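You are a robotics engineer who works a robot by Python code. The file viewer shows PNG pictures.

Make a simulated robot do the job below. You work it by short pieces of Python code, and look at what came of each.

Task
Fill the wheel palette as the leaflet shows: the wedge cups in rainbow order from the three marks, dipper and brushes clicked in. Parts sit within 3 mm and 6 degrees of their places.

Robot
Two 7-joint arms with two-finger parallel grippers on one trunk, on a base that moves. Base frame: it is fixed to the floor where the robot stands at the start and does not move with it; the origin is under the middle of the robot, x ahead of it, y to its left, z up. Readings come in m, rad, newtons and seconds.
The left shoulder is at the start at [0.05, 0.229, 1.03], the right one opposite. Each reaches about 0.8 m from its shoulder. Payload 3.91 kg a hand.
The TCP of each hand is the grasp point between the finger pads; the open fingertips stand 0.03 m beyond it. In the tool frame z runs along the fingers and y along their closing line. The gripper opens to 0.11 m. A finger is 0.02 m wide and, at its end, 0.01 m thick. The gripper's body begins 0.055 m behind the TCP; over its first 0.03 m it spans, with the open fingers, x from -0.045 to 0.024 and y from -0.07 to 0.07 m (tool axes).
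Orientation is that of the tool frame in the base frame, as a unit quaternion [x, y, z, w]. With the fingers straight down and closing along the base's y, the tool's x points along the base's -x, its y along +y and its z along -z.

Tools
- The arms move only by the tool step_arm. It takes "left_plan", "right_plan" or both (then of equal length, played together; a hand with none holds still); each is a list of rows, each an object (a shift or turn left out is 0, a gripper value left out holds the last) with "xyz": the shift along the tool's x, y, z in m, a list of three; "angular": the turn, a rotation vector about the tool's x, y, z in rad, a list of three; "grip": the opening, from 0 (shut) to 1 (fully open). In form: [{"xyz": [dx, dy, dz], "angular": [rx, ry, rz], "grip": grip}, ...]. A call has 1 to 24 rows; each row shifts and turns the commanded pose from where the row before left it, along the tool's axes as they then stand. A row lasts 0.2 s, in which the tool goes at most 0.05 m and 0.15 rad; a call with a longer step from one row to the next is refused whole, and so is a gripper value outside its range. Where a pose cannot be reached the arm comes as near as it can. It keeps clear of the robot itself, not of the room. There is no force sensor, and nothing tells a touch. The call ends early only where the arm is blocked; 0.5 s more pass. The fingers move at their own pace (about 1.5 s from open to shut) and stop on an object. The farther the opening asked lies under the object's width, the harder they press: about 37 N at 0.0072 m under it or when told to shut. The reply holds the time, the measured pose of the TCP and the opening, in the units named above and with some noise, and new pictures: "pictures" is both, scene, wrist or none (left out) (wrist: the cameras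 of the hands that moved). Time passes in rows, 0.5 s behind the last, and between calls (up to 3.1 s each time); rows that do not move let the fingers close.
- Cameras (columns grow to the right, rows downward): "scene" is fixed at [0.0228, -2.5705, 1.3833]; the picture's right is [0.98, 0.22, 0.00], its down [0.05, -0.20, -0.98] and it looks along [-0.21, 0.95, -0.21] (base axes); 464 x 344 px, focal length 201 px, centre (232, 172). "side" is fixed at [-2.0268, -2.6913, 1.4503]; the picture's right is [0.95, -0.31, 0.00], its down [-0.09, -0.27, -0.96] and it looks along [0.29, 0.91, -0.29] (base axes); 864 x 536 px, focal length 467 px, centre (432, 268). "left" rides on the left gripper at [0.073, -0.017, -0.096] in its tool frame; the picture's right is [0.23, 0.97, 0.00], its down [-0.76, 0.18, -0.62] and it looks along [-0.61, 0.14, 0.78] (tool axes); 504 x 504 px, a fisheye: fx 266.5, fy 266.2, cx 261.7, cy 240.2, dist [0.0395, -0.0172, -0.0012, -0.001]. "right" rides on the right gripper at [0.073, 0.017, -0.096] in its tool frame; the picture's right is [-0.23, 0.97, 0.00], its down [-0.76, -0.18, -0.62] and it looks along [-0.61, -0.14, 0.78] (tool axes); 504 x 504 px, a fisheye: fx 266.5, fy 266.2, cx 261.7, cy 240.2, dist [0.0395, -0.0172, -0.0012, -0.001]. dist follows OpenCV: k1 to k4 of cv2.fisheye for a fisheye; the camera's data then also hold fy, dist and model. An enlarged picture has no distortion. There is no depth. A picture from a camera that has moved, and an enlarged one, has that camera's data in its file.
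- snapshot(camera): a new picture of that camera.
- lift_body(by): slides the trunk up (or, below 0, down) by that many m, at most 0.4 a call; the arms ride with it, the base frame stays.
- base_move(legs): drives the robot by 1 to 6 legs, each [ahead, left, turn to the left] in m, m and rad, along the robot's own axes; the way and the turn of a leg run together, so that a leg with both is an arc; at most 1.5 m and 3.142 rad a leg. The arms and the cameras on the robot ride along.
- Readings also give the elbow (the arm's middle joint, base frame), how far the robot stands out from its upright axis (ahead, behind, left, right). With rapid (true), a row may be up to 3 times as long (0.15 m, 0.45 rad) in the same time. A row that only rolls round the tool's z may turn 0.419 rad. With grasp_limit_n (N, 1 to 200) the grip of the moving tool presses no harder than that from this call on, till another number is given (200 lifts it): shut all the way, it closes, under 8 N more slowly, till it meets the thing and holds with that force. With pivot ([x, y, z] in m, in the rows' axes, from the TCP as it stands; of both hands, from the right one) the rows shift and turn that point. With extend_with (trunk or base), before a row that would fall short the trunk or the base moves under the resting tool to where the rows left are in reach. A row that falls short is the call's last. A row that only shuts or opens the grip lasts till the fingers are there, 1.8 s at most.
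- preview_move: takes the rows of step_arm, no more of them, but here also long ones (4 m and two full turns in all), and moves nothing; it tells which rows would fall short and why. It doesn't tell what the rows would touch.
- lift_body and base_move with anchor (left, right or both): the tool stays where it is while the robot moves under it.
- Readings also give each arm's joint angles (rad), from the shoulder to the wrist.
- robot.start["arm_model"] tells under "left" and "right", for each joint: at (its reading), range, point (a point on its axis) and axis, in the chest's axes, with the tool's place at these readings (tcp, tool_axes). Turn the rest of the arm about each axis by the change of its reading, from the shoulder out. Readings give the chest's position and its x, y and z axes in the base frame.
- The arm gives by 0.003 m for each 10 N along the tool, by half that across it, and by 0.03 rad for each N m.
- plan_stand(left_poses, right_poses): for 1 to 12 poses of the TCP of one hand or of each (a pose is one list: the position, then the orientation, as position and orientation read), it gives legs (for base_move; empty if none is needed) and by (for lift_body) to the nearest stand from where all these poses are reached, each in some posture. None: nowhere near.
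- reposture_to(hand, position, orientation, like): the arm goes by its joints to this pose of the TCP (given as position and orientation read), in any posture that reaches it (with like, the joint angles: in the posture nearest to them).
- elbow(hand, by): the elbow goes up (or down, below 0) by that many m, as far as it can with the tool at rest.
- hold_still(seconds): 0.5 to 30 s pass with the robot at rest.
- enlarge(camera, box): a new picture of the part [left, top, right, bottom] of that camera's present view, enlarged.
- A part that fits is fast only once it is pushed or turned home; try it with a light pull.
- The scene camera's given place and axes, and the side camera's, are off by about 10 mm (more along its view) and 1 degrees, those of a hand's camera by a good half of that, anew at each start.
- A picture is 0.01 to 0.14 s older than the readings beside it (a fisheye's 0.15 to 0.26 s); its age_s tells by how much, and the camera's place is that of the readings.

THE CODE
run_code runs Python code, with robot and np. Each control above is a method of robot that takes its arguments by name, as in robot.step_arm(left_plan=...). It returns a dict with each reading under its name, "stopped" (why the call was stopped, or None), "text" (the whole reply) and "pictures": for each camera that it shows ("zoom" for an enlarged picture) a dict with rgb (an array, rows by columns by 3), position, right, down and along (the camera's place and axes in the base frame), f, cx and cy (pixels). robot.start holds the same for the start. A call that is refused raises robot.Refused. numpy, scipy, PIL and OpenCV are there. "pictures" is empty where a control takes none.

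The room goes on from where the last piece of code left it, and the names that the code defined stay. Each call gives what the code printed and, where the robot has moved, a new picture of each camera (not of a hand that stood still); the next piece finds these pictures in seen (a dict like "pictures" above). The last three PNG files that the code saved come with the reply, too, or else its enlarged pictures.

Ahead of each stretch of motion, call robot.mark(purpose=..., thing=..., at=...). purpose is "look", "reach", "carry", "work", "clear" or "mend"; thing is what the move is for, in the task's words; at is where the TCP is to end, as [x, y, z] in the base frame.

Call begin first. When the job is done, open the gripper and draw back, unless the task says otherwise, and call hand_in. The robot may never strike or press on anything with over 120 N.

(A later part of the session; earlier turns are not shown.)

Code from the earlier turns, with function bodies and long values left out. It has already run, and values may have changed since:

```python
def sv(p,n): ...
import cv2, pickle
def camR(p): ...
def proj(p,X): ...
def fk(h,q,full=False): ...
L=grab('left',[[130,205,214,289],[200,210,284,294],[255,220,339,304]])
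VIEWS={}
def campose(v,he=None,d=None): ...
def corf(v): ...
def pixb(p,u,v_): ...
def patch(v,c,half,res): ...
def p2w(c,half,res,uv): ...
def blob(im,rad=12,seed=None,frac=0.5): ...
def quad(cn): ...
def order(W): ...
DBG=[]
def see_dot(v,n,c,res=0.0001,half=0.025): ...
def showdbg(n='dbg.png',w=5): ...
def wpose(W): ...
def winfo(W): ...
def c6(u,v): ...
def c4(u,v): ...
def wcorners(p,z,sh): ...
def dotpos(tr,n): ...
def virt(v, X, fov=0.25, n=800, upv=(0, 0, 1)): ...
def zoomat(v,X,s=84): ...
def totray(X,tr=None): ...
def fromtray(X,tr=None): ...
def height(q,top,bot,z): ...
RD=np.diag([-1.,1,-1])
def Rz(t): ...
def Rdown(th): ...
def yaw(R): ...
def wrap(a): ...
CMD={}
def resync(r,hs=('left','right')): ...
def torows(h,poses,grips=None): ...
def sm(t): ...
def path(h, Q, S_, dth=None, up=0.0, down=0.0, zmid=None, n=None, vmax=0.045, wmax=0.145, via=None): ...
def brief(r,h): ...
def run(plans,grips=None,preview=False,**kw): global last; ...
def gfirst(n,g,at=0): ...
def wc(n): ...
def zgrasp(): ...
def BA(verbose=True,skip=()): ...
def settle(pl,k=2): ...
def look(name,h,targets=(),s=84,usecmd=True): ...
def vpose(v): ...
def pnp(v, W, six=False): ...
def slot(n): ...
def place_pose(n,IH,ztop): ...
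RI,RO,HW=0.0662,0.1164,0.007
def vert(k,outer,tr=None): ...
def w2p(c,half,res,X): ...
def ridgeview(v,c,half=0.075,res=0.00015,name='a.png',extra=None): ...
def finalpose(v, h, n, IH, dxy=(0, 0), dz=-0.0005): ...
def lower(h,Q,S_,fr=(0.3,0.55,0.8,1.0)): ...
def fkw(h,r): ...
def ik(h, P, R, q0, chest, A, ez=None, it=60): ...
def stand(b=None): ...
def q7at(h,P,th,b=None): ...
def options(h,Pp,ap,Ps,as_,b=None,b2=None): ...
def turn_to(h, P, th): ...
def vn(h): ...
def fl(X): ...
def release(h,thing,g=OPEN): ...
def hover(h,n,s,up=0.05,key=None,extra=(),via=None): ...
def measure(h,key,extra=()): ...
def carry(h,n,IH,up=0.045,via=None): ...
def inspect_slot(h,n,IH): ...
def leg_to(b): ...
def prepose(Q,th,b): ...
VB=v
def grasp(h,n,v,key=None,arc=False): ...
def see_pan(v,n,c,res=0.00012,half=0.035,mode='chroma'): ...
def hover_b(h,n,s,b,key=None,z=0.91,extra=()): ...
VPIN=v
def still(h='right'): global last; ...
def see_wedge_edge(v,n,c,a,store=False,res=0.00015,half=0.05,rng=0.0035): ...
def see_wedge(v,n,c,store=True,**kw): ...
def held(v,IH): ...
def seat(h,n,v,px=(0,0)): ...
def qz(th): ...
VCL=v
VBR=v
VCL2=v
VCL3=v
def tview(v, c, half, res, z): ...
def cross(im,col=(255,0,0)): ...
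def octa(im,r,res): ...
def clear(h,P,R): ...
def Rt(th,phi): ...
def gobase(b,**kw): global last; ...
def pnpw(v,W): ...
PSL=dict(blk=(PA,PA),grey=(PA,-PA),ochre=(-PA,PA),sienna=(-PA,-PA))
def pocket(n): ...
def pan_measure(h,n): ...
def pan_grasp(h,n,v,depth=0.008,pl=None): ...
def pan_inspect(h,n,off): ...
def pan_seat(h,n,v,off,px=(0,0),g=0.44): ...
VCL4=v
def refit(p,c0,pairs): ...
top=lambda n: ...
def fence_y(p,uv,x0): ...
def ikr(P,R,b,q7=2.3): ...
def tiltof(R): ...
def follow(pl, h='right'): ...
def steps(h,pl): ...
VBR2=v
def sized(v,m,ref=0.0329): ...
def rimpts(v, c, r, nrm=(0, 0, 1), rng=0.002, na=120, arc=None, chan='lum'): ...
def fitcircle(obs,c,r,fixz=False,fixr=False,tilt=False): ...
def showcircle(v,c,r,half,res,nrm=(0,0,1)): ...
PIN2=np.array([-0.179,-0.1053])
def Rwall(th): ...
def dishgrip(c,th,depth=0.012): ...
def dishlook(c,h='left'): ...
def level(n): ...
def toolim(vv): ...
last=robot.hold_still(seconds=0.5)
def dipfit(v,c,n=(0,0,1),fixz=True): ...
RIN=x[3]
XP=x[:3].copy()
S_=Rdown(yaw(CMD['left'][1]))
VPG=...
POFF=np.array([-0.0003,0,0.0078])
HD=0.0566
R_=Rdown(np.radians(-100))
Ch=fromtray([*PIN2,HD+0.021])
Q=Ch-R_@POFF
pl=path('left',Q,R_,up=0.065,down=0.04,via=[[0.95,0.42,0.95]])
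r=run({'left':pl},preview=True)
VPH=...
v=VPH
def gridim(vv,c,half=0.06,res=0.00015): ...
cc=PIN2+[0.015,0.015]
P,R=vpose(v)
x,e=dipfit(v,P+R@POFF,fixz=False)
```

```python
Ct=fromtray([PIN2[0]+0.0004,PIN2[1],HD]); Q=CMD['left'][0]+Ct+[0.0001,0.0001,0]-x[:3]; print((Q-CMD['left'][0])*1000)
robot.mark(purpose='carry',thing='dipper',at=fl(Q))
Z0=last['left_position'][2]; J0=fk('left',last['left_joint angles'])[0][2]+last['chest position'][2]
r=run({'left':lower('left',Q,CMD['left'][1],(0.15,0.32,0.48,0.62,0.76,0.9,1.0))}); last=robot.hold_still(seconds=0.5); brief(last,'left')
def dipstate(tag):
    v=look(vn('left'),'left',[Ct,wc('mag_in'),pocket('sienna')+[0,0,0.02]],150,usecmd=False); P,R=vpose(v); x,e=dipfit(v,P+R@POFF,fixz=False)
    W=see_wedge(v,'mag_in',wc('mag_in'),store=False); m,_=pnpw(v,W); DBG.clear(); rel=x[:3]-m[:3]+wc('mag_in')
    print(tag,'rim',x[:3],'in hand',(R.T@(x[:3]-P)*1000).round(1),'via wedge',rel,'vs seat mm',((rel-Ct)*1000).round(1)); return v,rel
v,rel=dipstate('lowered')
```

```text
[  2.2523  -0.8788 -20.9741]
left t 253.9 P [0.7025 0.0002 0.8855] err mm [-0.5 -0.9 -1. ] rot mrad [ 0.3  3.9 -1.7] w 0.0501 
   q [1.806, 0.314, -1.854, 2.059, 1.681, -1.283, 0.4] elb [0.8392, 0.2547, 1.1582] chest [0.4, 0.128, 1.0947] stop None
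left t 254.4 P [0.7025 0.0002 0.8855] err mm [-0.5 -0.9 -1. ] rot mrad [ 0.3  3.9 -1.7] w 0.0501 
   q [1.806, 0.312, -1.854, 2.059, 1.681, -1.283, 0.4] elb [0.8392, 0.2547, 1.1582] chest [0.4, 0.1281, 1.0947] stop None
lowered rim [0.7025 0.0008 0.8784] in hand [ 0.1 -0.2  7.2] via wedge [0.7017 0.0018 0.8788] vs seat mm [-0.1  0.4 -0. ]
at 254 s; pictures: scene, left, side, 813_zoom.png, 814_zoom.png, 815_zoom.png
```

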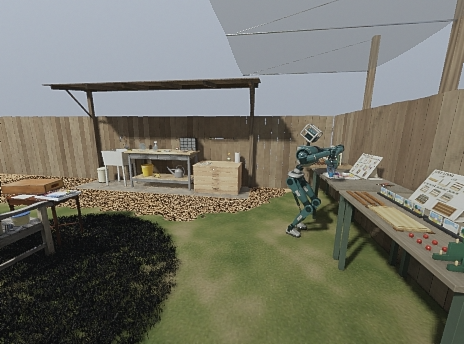

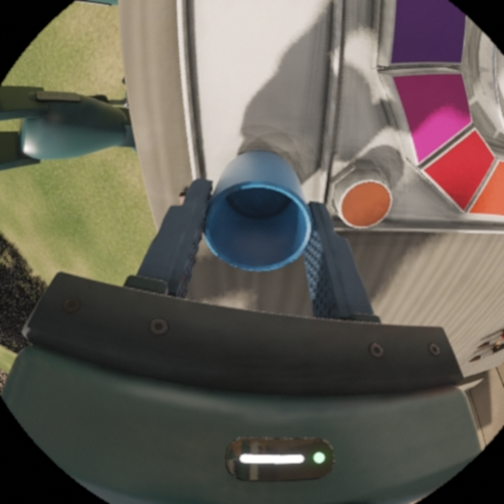

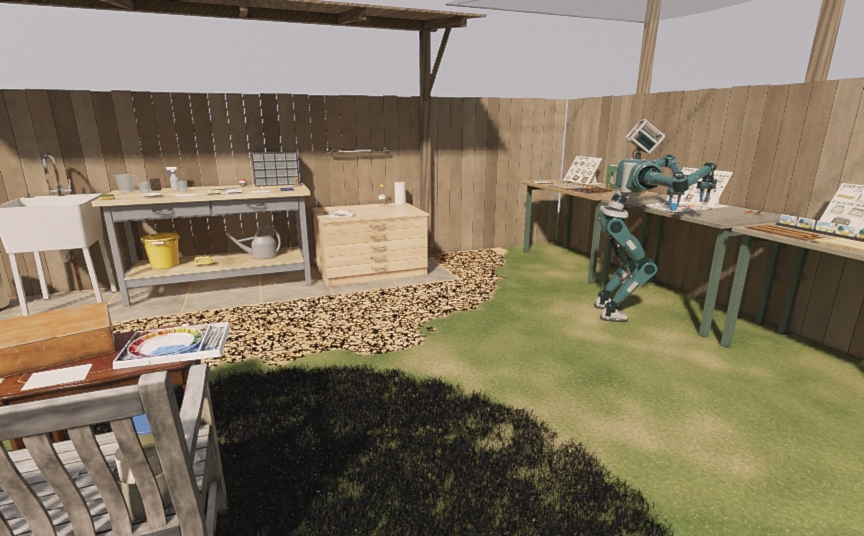

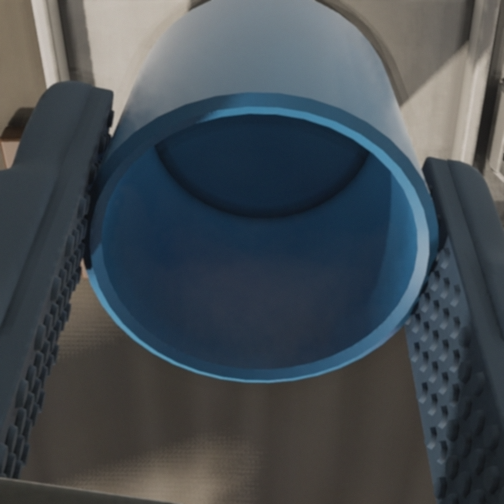

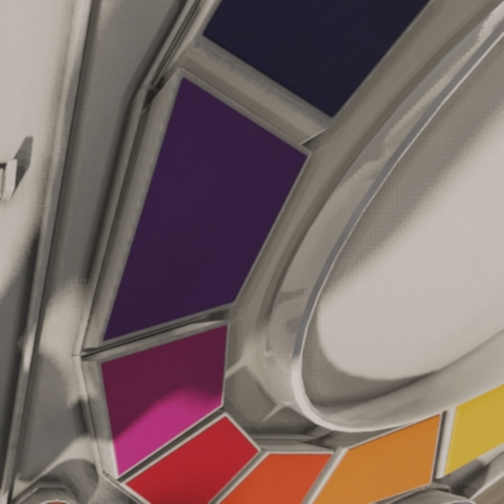

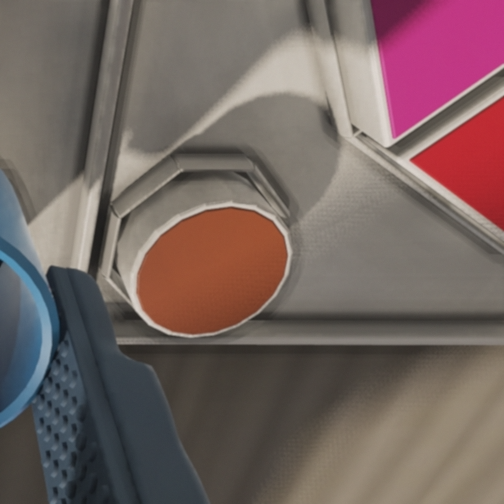

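```python
import inspect
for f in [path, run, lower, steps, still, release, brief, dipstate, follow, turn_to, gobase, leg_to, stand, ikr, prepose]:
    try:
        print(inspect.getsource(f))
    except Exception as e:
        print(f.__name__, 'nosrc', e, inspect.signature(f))
print(CMD)
print(last.keys())
```

```text
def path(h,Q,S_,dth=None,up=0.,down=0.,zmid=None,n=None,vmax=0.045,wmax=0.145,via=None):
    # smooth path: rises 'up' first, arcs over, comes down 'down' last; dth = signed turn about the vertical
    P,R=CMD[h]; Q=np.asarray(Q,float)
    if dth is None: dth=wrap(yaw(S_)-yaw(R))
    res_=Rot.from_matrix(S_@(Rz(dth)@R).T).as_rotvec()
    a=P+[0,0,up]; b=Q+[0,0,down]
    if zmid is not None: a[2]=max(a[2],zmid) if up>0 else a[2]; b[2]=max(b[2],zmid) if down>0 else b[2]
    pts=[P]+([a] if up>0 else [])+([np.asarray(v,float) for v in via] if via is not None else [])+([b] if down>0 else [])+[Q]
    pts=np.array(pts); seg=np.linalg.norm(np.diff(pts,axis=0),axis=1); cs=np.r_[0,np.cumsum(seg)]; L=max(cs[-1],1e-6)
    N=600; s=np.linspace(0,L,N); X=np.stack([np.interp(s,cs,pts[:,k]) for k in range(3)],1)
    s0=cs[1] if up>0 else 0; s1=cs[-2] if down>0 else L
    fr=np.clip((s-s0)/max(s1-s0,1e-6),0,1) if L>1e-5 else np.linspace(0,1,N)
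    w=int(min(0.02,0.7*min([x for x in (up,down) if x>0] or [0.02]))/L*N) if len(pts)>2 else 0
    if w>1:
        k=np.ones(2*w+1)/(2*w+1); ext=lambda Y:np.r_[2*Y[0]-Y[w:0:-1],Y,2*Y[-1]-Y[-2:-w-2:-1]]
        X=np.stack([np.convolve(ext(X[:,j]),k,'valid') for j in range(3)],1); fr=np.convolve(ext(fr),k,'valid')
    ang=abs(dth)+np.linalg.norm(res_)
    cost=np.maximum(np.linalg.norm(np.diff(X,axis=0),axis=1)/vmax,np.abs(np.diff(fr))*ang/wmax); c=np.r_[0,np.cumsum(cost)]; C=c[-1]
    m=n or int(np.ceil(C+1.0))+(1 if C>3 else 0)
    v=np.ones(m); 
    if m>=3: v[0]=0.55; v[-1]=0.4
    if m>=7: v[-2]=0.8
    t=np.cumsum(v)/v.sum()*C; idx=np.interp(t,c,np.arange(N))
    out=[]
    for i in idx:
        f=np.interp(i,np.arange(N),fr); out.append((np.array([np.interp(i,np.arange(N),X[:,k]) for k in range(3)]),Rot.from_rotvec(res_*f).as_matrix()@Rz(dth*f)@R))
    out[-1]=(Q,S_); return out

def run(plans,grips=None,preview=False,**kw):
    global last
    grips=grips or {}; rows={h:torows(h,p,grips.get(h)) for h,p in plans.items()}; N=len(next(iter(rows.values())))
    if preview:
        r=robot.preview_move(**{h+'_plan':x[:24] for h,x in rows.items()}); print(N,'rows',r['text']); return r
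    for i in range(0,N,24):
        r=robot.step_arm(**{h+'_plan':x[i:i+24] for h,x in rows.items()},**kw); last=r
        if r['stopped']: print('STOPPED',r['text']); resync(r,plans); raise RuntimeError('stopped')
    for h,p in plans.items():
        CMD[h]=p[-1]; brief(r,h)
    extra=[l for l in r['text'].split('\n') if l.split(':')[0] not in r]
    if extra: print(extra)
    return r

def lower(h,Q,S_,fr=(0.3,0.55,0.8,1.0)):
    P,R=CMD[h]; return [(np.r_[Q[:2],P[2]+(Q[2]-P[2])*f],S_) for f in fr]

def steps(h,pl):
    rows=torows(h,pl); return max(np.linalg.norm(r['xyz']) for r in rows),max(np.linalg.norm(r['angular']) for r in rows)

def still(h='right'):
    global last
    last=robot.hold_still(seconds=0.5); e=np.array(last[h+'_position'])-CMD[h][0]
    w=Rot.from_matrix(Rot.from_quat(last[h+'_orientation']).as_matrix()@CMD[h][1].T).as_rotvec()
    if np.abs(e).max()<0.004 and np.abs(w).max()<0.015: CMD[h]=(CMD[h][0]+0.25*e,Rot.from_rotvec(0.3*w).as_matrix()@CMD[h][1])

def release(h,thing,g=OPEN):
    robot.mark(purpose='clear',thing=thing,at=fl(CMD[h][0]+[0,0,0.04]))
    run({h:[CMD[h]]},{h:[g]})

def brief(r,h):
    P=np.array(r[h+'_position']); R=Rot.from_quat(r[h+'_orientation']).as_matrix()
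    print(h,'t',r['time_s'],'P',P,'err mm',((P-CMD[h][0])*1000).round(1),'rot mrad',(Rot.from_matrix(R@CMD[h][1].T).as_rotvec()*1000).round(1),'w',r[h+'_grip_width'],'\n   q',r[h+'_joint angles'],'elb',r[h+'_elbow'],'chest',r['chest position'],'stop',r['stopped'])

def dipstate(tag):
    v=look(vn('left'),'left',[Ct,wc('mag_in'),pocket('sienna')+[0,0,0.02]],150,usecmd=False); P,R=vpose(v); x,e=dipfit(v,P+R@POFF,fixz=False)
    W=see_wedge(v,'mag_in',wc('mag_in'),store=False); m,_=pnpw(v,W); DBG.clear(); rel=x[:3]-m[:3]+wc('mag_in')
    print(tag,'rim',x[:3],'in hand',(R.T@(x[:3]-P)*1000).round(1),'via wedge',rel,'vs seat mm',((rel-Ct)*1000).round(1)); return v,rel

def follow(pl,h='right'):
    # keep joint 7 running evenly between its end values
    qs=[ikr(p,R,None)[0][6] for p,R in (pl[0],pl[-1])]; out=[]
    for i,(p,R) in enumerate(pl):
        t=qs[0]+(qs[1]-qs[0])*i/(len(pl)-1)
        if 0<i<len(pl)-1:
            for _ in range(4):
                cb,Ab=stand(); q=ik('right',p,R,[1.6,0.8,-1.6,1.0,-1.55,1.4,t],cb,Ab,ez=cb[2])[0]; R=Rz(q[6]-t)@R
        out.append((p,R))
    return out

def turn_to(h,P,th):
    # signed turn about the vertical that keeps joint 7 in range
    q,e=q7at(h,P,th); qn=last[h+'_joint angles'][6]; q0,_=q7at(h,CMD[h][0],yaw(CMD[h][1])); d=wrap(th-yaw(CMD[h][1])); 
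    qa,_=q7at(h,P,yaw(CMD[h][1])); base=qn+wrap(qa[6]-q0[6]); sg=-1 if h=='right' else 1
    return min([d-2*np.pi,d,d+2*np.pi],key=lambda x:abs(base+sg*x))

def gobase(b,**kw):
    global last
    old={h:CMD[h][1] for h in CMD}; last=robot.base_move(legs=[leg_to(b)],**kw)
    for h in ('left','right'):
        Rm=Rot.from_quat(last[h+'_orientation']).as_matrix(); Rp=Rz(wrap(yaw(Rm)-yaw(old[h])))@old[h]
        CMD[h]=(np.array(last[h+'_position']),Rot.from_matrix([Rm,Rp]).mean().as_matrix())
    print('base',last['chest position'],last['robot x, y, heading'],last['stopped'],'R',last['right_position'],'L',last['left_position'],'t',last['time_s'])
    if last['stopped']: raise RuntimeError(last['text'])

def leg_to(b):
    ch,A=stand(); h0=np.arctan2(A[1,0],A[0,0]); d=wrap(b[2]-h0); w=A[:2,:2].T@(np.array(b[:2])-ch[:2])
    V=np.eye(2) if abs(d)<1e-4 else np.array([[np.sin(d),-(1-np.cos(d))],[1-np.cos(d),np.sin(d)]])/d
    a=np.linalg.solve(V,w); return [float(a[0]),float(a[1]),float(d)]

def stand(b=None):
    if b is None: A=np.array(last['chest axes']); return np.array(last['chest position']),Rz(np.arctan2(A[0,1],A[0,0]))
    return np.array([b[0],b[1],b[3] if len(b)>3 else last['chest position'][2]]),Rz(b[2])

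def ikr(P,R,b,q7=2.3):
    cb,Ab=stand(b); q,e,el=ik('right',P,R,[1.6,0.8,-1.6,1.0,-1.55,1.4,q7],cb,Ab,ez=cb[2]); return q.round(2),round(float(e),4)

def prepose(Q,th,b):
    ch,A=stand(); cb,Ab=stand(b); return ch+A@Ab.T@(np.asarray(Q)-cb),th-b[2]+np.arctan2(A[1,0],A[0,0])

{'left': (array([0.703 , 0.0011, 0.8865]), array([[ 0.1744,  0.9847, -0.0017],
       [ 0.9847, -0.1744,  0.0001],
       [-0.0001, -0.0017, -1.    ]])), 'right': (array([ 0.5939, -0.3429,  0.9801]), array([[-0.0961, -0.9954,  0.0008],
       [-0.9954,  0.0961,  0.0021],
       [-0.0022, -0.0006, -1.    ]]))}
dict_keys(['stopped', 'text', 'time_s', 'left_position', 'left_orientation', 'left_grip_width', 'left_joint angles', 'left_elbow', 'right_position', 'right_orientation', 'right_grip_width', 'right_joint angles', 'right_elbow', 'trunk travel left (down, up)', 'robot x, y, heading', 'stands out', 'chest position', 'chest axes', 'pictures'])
at 254 s; pictures: none, as the robot has not moved
```

```python
print(len(L),[type(x) for x in L]); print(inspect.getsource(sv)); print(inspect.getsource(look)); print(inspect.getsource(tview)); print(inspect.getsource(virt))
for i in range(min(3,len(L))):
    im=L[i]['rgb'] if isinstance(L[i],dict) else L[i]
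    print(im.shape)
    sv(np.ascontiguousarray(im[::-1,::-1]) if i<2 else im,f'leaf{i}')
```

```text
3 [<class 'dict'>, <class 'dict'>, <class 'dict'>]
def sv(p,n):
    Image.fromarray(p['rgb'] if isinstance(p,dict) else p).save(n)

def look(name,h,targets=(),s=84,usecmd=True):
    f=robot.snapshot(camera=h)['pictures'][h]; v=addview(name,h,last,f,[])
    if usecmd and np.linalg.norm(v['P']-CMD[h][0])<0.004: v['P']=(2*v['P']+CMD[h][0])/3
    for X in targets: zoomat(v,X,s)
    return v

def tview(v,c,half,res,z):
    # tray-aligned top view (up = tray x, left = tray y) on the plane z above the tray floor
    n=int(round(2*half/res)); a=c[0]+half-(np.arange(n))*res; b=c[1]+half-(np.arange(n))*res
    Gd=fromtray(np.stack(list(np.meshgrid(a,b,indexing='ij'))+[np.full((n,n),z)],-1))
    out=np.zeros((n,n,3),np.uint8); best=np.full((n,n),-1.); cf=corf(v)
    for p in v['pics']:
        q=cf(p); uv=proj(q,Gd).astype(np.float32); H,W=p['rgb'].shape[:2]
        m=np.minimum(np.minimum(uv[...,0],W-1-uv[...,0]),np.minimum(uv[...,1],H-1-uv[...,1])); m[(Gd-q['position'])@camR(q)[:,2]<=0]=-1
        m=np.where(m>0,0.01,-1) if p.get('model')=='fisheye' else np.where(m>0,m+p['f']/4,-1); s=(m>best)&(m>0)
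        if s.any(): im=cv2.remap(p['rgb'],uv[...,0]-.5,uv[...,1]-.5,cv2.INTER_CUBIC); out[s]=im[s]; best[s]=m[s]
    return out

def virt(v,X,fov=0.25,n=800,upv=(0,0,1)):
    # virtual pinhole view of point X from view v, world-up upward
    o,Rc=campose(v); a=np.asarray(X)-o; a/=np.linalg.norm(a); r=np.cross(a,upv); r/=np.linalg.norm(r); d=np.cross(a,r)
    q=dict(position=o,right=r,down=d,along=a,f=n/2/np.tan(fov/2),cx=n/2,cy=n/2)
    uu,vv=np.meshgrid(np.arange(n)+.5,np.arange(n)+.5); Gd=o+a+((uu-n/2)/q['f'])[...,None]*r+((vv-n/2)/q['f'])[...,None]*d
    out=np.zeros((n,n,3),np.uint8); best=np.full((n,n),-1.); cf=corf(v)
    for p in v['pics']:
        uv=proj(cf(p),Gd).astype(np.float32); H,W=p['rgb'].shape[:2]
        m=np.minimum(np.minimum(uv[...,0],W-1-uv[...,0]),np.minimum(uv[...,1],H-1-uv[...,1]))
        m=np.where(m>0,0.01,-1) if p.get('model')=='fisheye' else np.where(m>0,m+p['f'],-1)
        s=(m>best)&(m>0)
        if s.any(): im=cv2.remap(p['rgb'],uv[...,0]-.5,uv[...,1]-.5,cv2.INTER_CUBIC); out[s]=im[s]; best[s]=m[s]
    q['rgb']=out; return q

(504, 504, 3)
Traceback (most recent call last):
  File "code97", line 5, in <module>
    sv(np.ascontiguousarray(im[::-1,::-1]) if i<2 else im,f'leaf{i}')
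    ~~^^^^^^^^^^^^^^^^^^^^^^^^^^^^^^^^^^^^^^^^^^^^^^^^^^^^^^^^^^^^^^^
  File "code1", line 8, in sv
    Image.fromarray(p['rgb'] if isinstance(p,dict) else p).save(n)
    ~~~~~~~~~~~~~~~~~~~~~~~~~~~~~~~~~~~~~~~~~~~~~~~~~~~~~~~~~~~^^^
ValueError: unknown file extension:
at 254 s; pictures: none, as the robot has not moved
```

```python
for i in range(3):
    im=L[i]['rgb']
    sv(cv2.resize(np.ascontiguousarray(im[::-1,::-1]) if i<2 else im,None,fx=2,fy=2,interpolation=cv2.INTER_CUBIC),f'leaf{i}.png')
```

```text
at 254 s; pictures: leaf0.png, leaf1.png, leaf2.png
```

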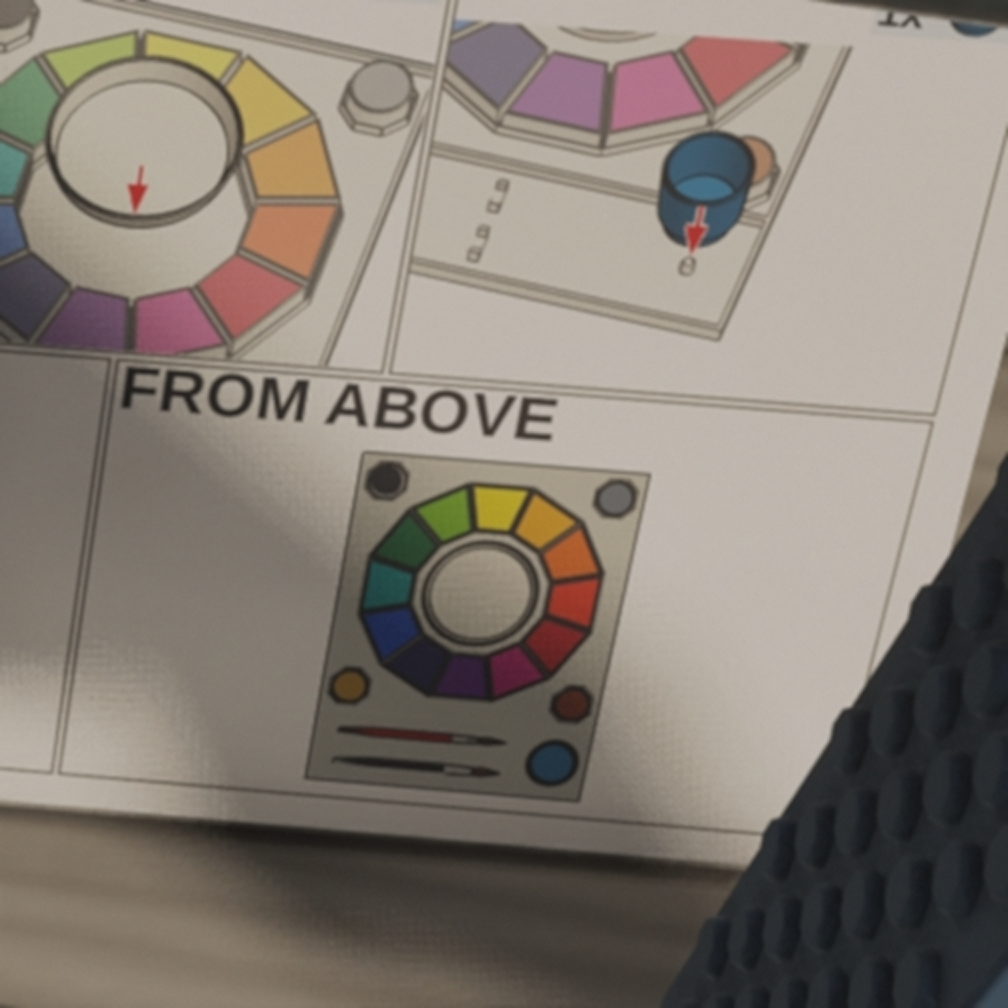

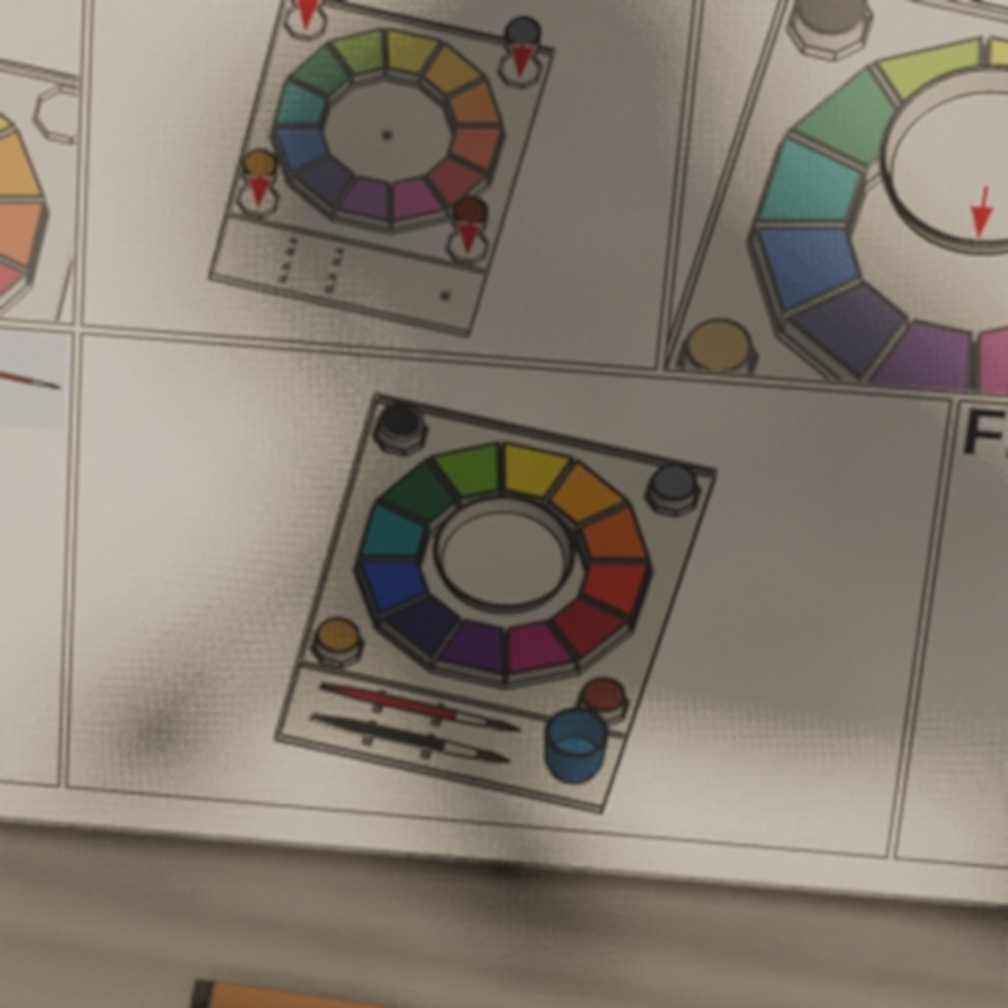

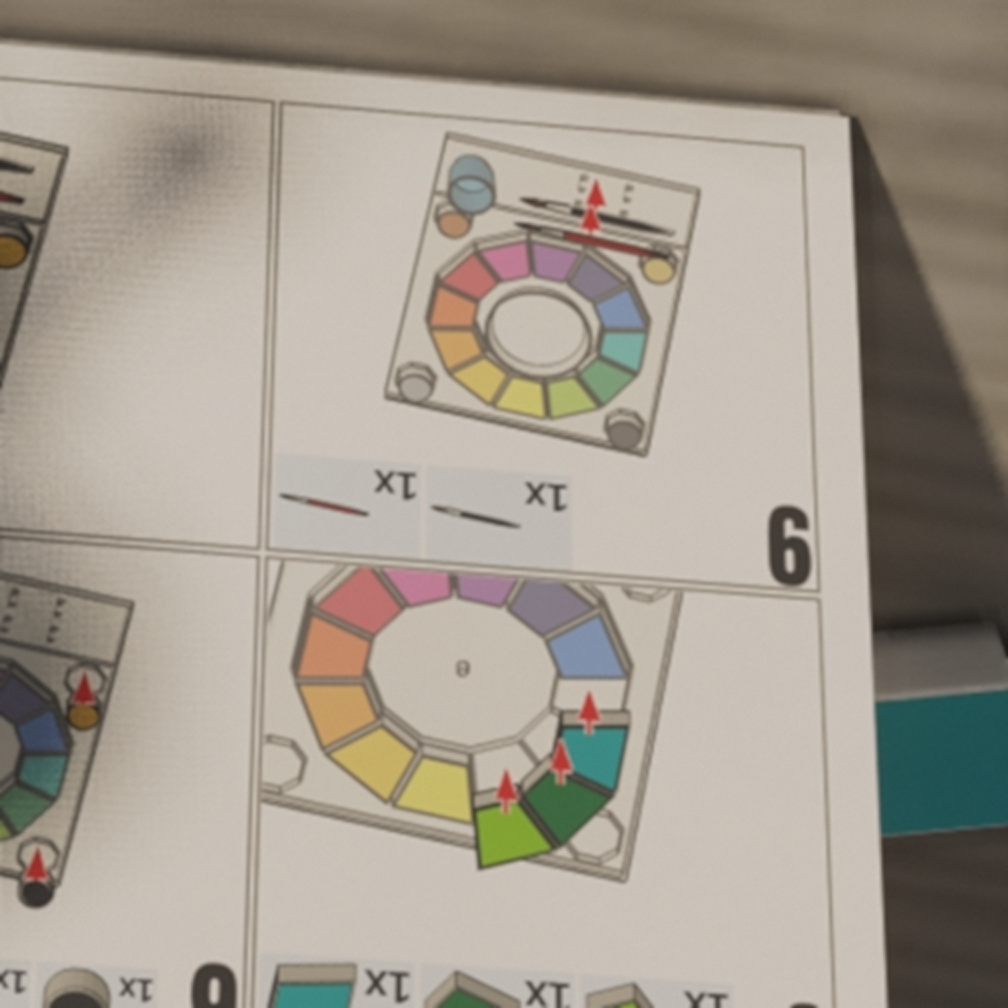

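```python
P0,R0=CMD['left']; P0=P0.copy()
robot.mark(purpose='work',thing='dipper',at=fl(P0+[0,0,-0.006]))
run({'left':[(P0+[0,0,-0.002],R0),(P0+[0,0,-0.004],R0),(P0+[0,0,-0.006],R0)]})
last=robot.hold_still(seconds=0.5); brief(last,'left')
v,rel=dipstate('pressed')
```

```text
left t 255.1 P [0.7025 0.0002 0.8855] err mm [-0.5 -0.9  5. ] rot mrad [-1.2  2.7 -1.7] w 0.0501 
   q [1.805, 0.312, -1.852, 2.056, 1.679, -1.285, 0.398] elb [0.8392, 0.2547, 1.1582] chest [0.4001, 0.1274, 1.0949] stop None
left t 255.6 P [0.7025 0.0002 0.8855] err mm [-0.5 -0.9  5. ] rot mrad [ 0.3  3.9 -1.7] w 0.0501 
   q [1.805, 0.312, -1.852, 2.056, 1.679, -1.285, 0.398] elb [0.8417, 0.2538, 1.1568] chest [0.4, 0.1274, 1.0947] stop None
pressed rim [0.7025 0.0008 0.8783] in hand [ 0.1 -0.2  7.3] via wedge [0.7017 0.0018 0.8787] vs seat mm [-0.1  0.3 -0.1]
at 256 s; pictures: scene, side, 820_zoom.png, 821_zoom.png, 822_zoom.png
```

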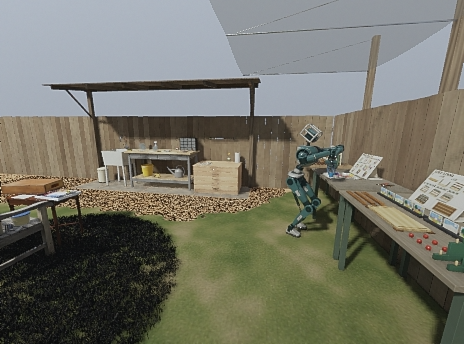

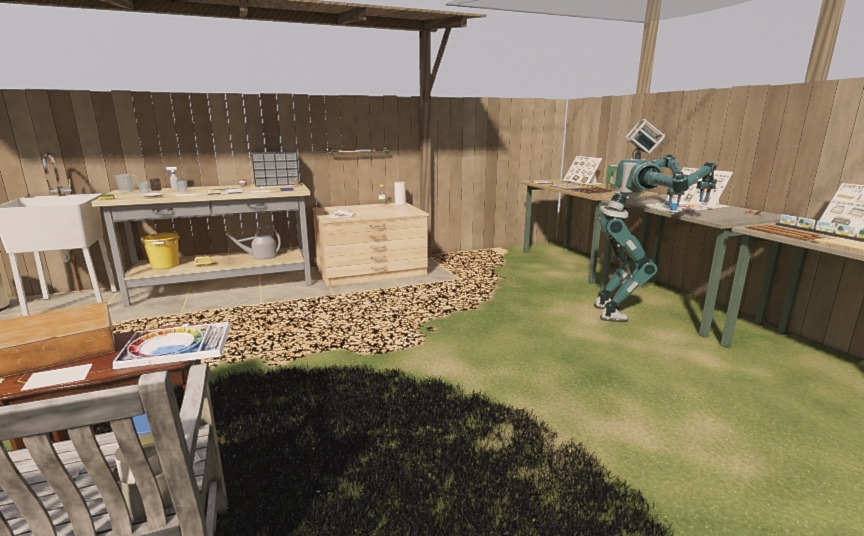

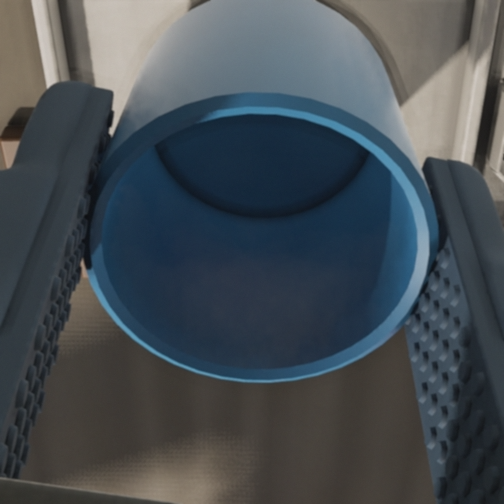

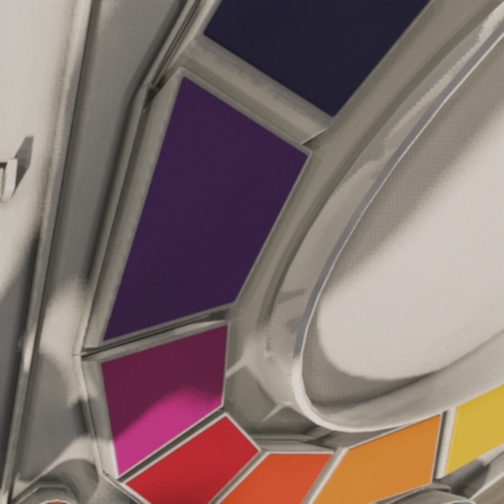

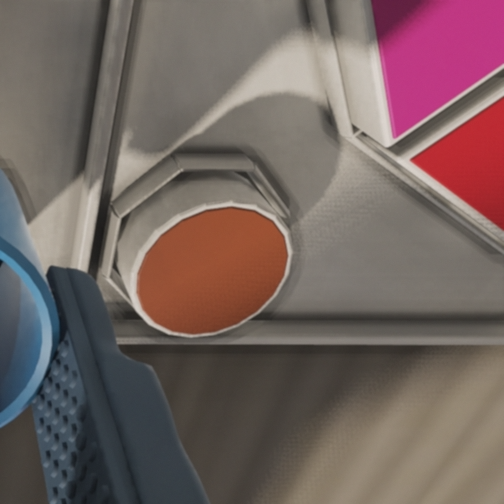

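```python
robot.mark(purpose='work',thing='dipper',at=fl(P0+[0,0,0.0015]))
run({'left':[(P0+[0,0,-0.003],R0),(P0+[0,0,0.0],R0),(P0+[0,0,0.0015],R0)]})
last=robot.hold_still(seconds=0.5); brief(last,'left')
v,rel=dipstate('pulled')
```

```text
left t 256.3 P [0.7025 0.0002 0.8855] err mm [-0.5 -0.9 -2.5] rot mrad [ 0.3  3.9 -1.7] w 0.0501 
   q [1.805, 0.314, -1.85, 2.059, 1.679, -1.285, 0.4] elb [0.8417, 0.2538, 1.1568] chest [0.3993, 0.1271, 1.0938] stop None
left t 256.8 P [0.7025 0.0002 0.8855] err mm [-0.5 -0.9 -2.5] rot mrad [ 0.3  3.9 -1.7] w 0.0501 
   q [1.805, 0.314, -1.85, 2.059, 1.679, -1.285, 0.4] elb [0.8413, 0.2535, 1.1603] chest [0.3993, 0.1272, 1.0941] stop None
pulled rim [0.7025 0.0008 0.8784] in hand [ 0.1 -0.2  7.3] via wedge [0.7017 0.0018 0.8787] vs seat mm [-0.1  0.3 -0.1]
at 257 s; pictures: scene, side, 827_zoom.png, 828_zoom.png, 829_zoom.png
```

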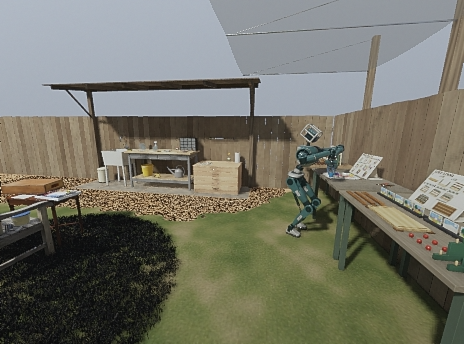

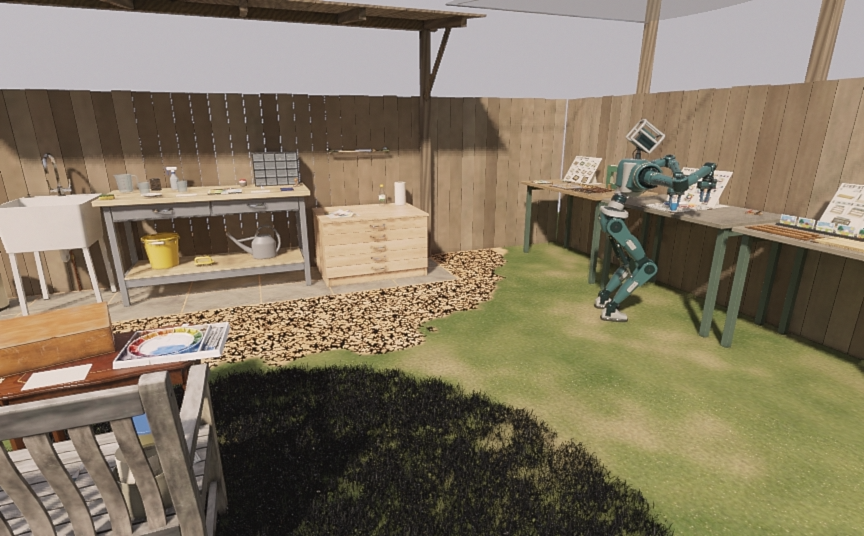

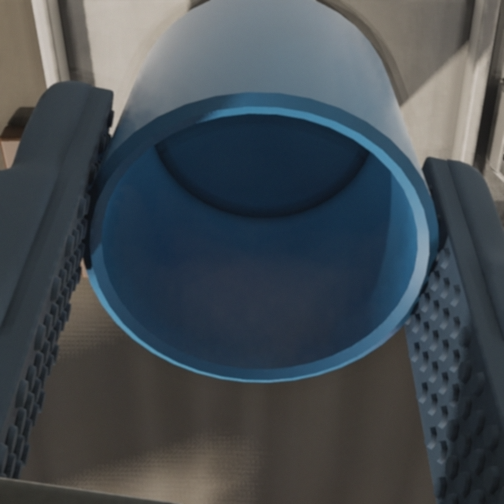

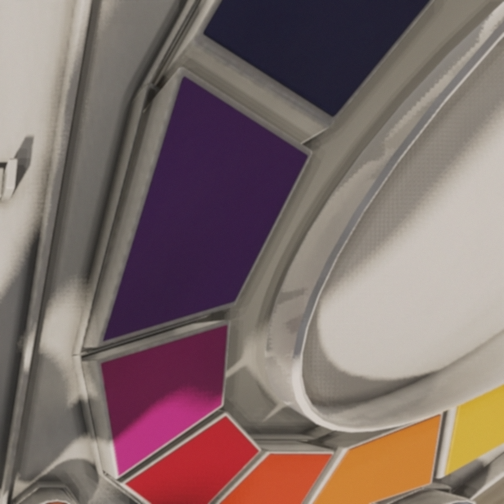

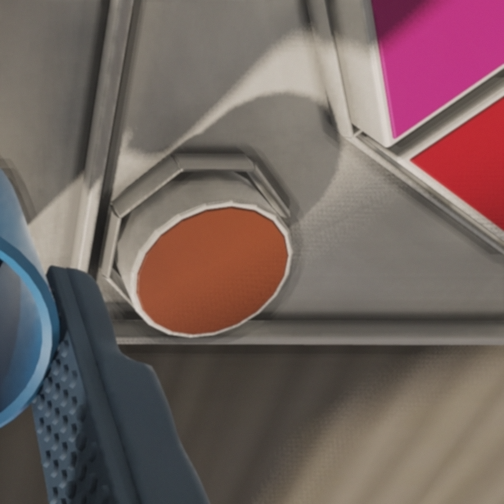

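```python
Xc=fromtray(np.array([-0.18,0.038,0.008]))
for n_,v in [('VCL',VCL),('VCL2',VCL2),('VCL3',VCL3),('VCL4',VCL4),('L1',VIEWS['L1']),('L0',VIEWS['L0'])]:
    o,Rc=campose(v); print(n_,v.get('name'),o.round(3),np.linalg.norm(o-Xc).round(3),len(v['pics']),list(v.get('obs',{}).keys()) if isinstance(v.get('obs'),dict) else len(v.get('obs',[])))
ims=[virt(v,Xc,fov=2*np.arctan(0.05/np.linalg.norm(campose(v)[0]-Xc)),n=600)['rgb'] for v in (VCL,VCL2,VCL3,VCL4)]
sv(np.vstack([np.hstack(ims[:2]),np.hstack(ims[2:])]),'clips.png')
```

```text
VCL None [0.781 0.138 0.992] 0.184 11 ['yel_in']
VCL2 None [0.741 0.107 0.991] 0.172 14 ['org_in', 'mag_in']
VCL3 None [0.809 0.182 0.99 ] 0.201 13 ['blue_in', 'ind_in']
VCL4 None [0.708 0.166 0.981] 0.153 7 []
L1 None [0.732 0.202 1.295] 0.47 26 ['blue', 'yel', 'yor', 'ror', 'org', 'gr', 'ygr', 'dy', 'dr', 'db']
L0 None [0.282 0.205 1.234] 0.579 4 []
at 257 s; pictures: clips.png
```

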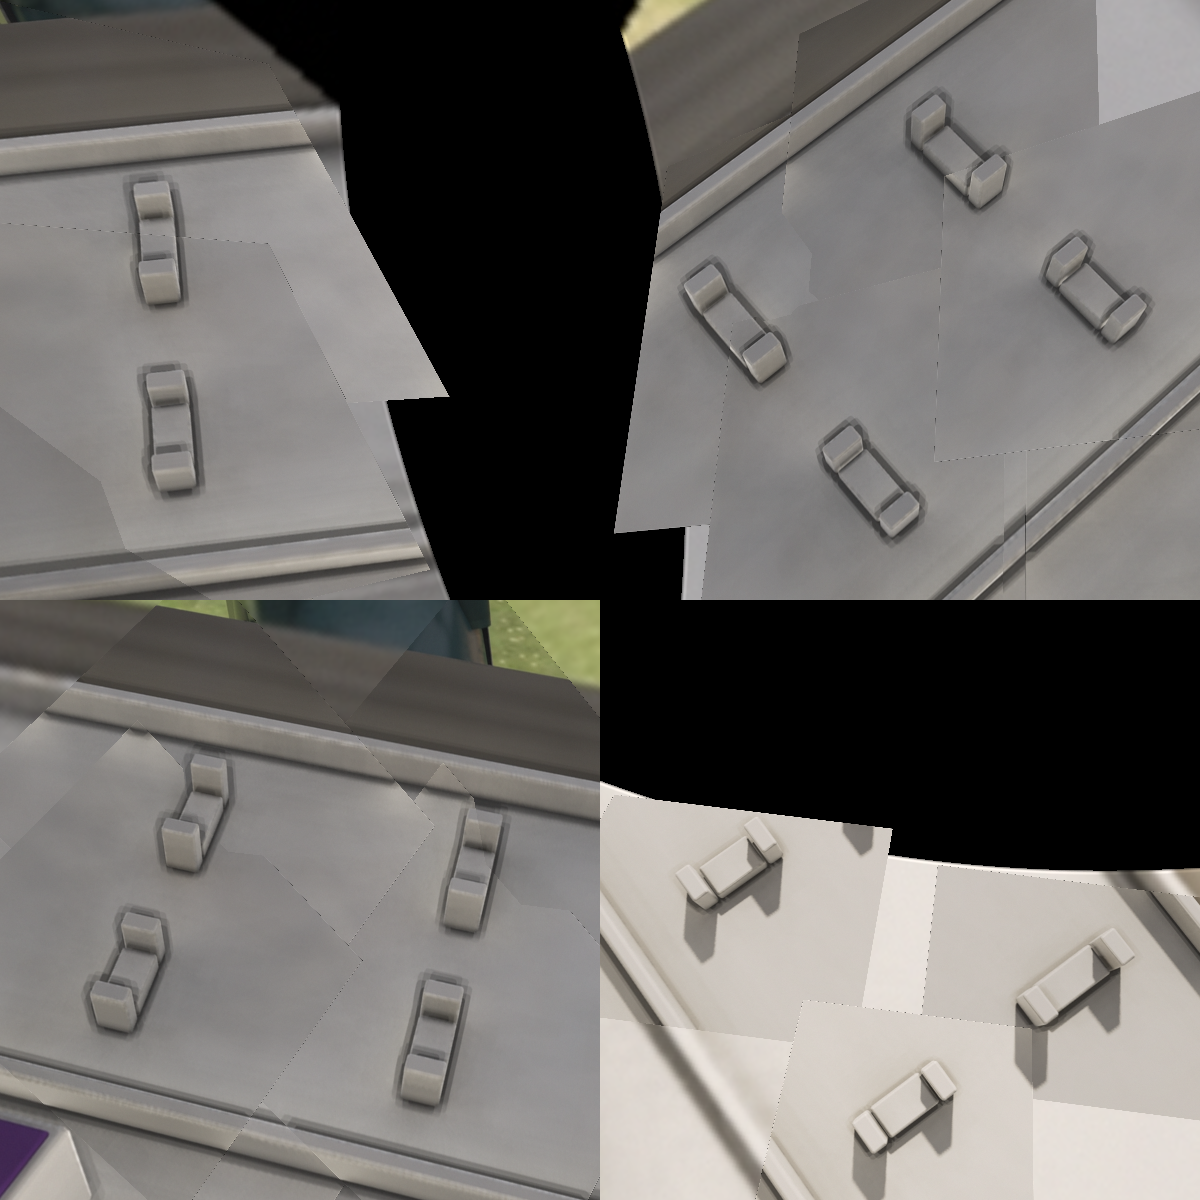

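```python
def grid(im,c,half,res,step=0.01):
    im=im.copy(); n=im.shape[0]
    for k in np.arange(np.ceil((c[0]-half)/step),np.floor((c[0]+half)/step)+1):
        r=int(round((c[0]+half-k*step)/res)); cv2.line(im,(0,r),(12,r),(255,0,0),1); cv2.putText(im,'%d'%round(k*step*1000),(14,r+4),0,0.35,(255,0,0),1)
    for k in np.arange(np.ceil((c[1]-half)/step),np.floor((c[1]+half)/step)+1):
        r=int(round((c[1]+half-k*step)/res)); cv2.line(im,(r,0),(r,12),(255,0,0),1); cv2.putText(im,'%d'%round(k*step*1000),(r-8,24),0,0.35,(255,0,0),1)
    return im
c=(-0.18,0.038)
ims=[grid(tview(v,c,0.045,0.00015,0.010),c,0.045,0.00015) for v in (VCL,VCL2,VCL3,VCL4)]
sv(np.vstack([np.hstack(ims[:2]),np.hstack(ims[2:])]),'clips.png')
```

```text
at 257 s; pictures: clips.png
```

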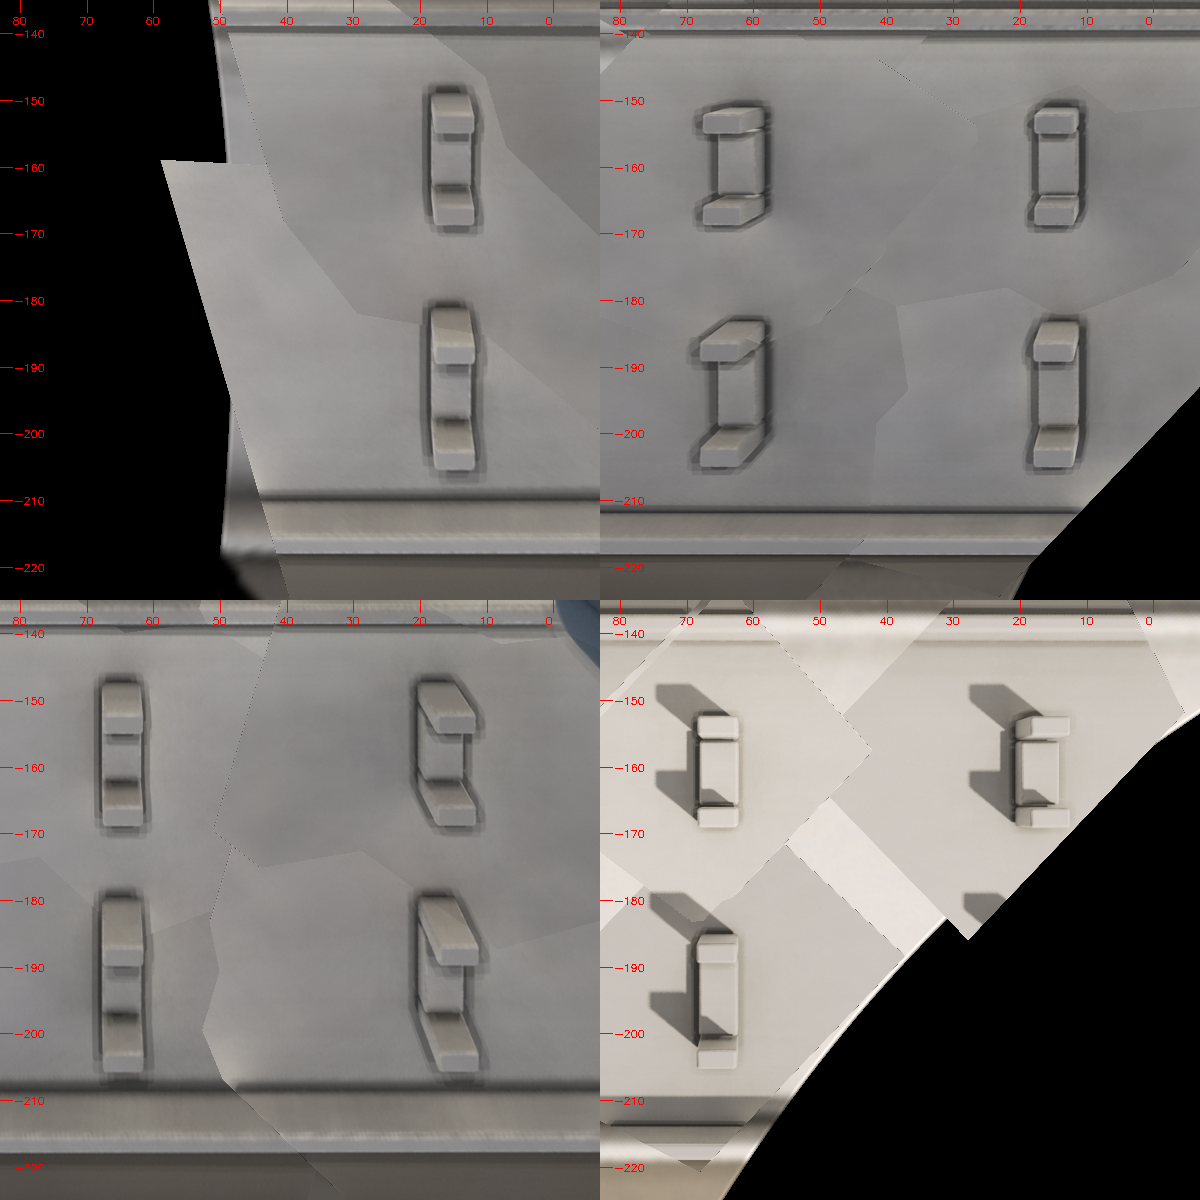

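```python
CLIP={'red':np.array([-0.1605,0.040,0.007]),'black':np.array([-0.1957,0.040,0.008])}
def aview(v,c,a,hl,hw,res):
    # view on the level plane through c; picture's right = direction a
    u=np.array([np.cos(a),np.sin(a),0]); w=np.array([np.sin(a),-np.cos(a),0])
    S,T=np.meshgrid(np.arange(-hl,hl,res),np.arange(-hw,hw,res)); Gd=np.asarray(c)+S[...,None]*u+T[...,None]*w
    out=np.zeros(S.shape+(3,),np.uint8); best=np.full(S.shape,-1.); cf=corf(v)
    for p in v['pics']:
        q=cf(p); uv=proj(q,Gd).astype(np.float32); H,W=p['rgb'].shape[:2]
        m=np.minimum(np.minimum(uv[...,0],W-1-uv[...,0]),np.minimum(uv[...,1],H-1-uv[...,1])); m[(Gd-q['position'])@camR(q)[:,2]<=0]=-1
        m=np.where(m>0,0.01,-1) if p.get('model')=='fisheye' else np.where(m>0,m+p['f']/4,-1); s=(m>best)&(m>0)
        if s.any(): im=cv2.remap(p['rgb'],uv[...,0]-.5,uv[...,1]-.5,cv2.INTER_CUBIC); out[s]=im[s]; best[s]=m[s]
    for k in np.arange(np.ceil(-hl/0.01),np.floor(hl/0.01)+1):
        r=int(round((hl+k*0.01)/res)); cv2.line(out,(r,0),(r,8),(255,0,0),1); cv2.putText(out,'%d'%(k*10),(r-8,20),0,0.35,(255,0,0),1)
    for k in np.arange(np.ceil(-hw/0.01),np.floor(hw/0.01)+1):
        r=int(round((hw+k*0.01)/res)); cv2.line(out,(0,r),(8,r),(255,0,0),1); cv2.putText(out,'%d'%(k*10),(10,r+4),0,0.35,(255,0,0),1)
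    return out
cB=np.array([1.173,-0.246,0.836]); aB=np.radians(203)
vs_=[VB,VBR,VBR2,VIEWS['R1']]
for v in vs_: print(campose(v)[0],len(v['pics']))
sv(np.vstack([aview(v,cB,aB,0.11,0.045,0.0002) for v in vs_[:2]]),'b1.png'); sv(np.vstack([aview(v,cB,aB,0.11,0.045,0.0002) for v in vs_[2:]]),'b2.png')
```

```text
[ 1.1265 -0.208   1.0234] 15
[ 1.2097 -0.3155  0.9873] 7
[ 1.157  -0.1784  0.9496] 6
[ 0.778  -0.094   1.2341] 31
at 257 s; pictures: b1.png, b2.png
```

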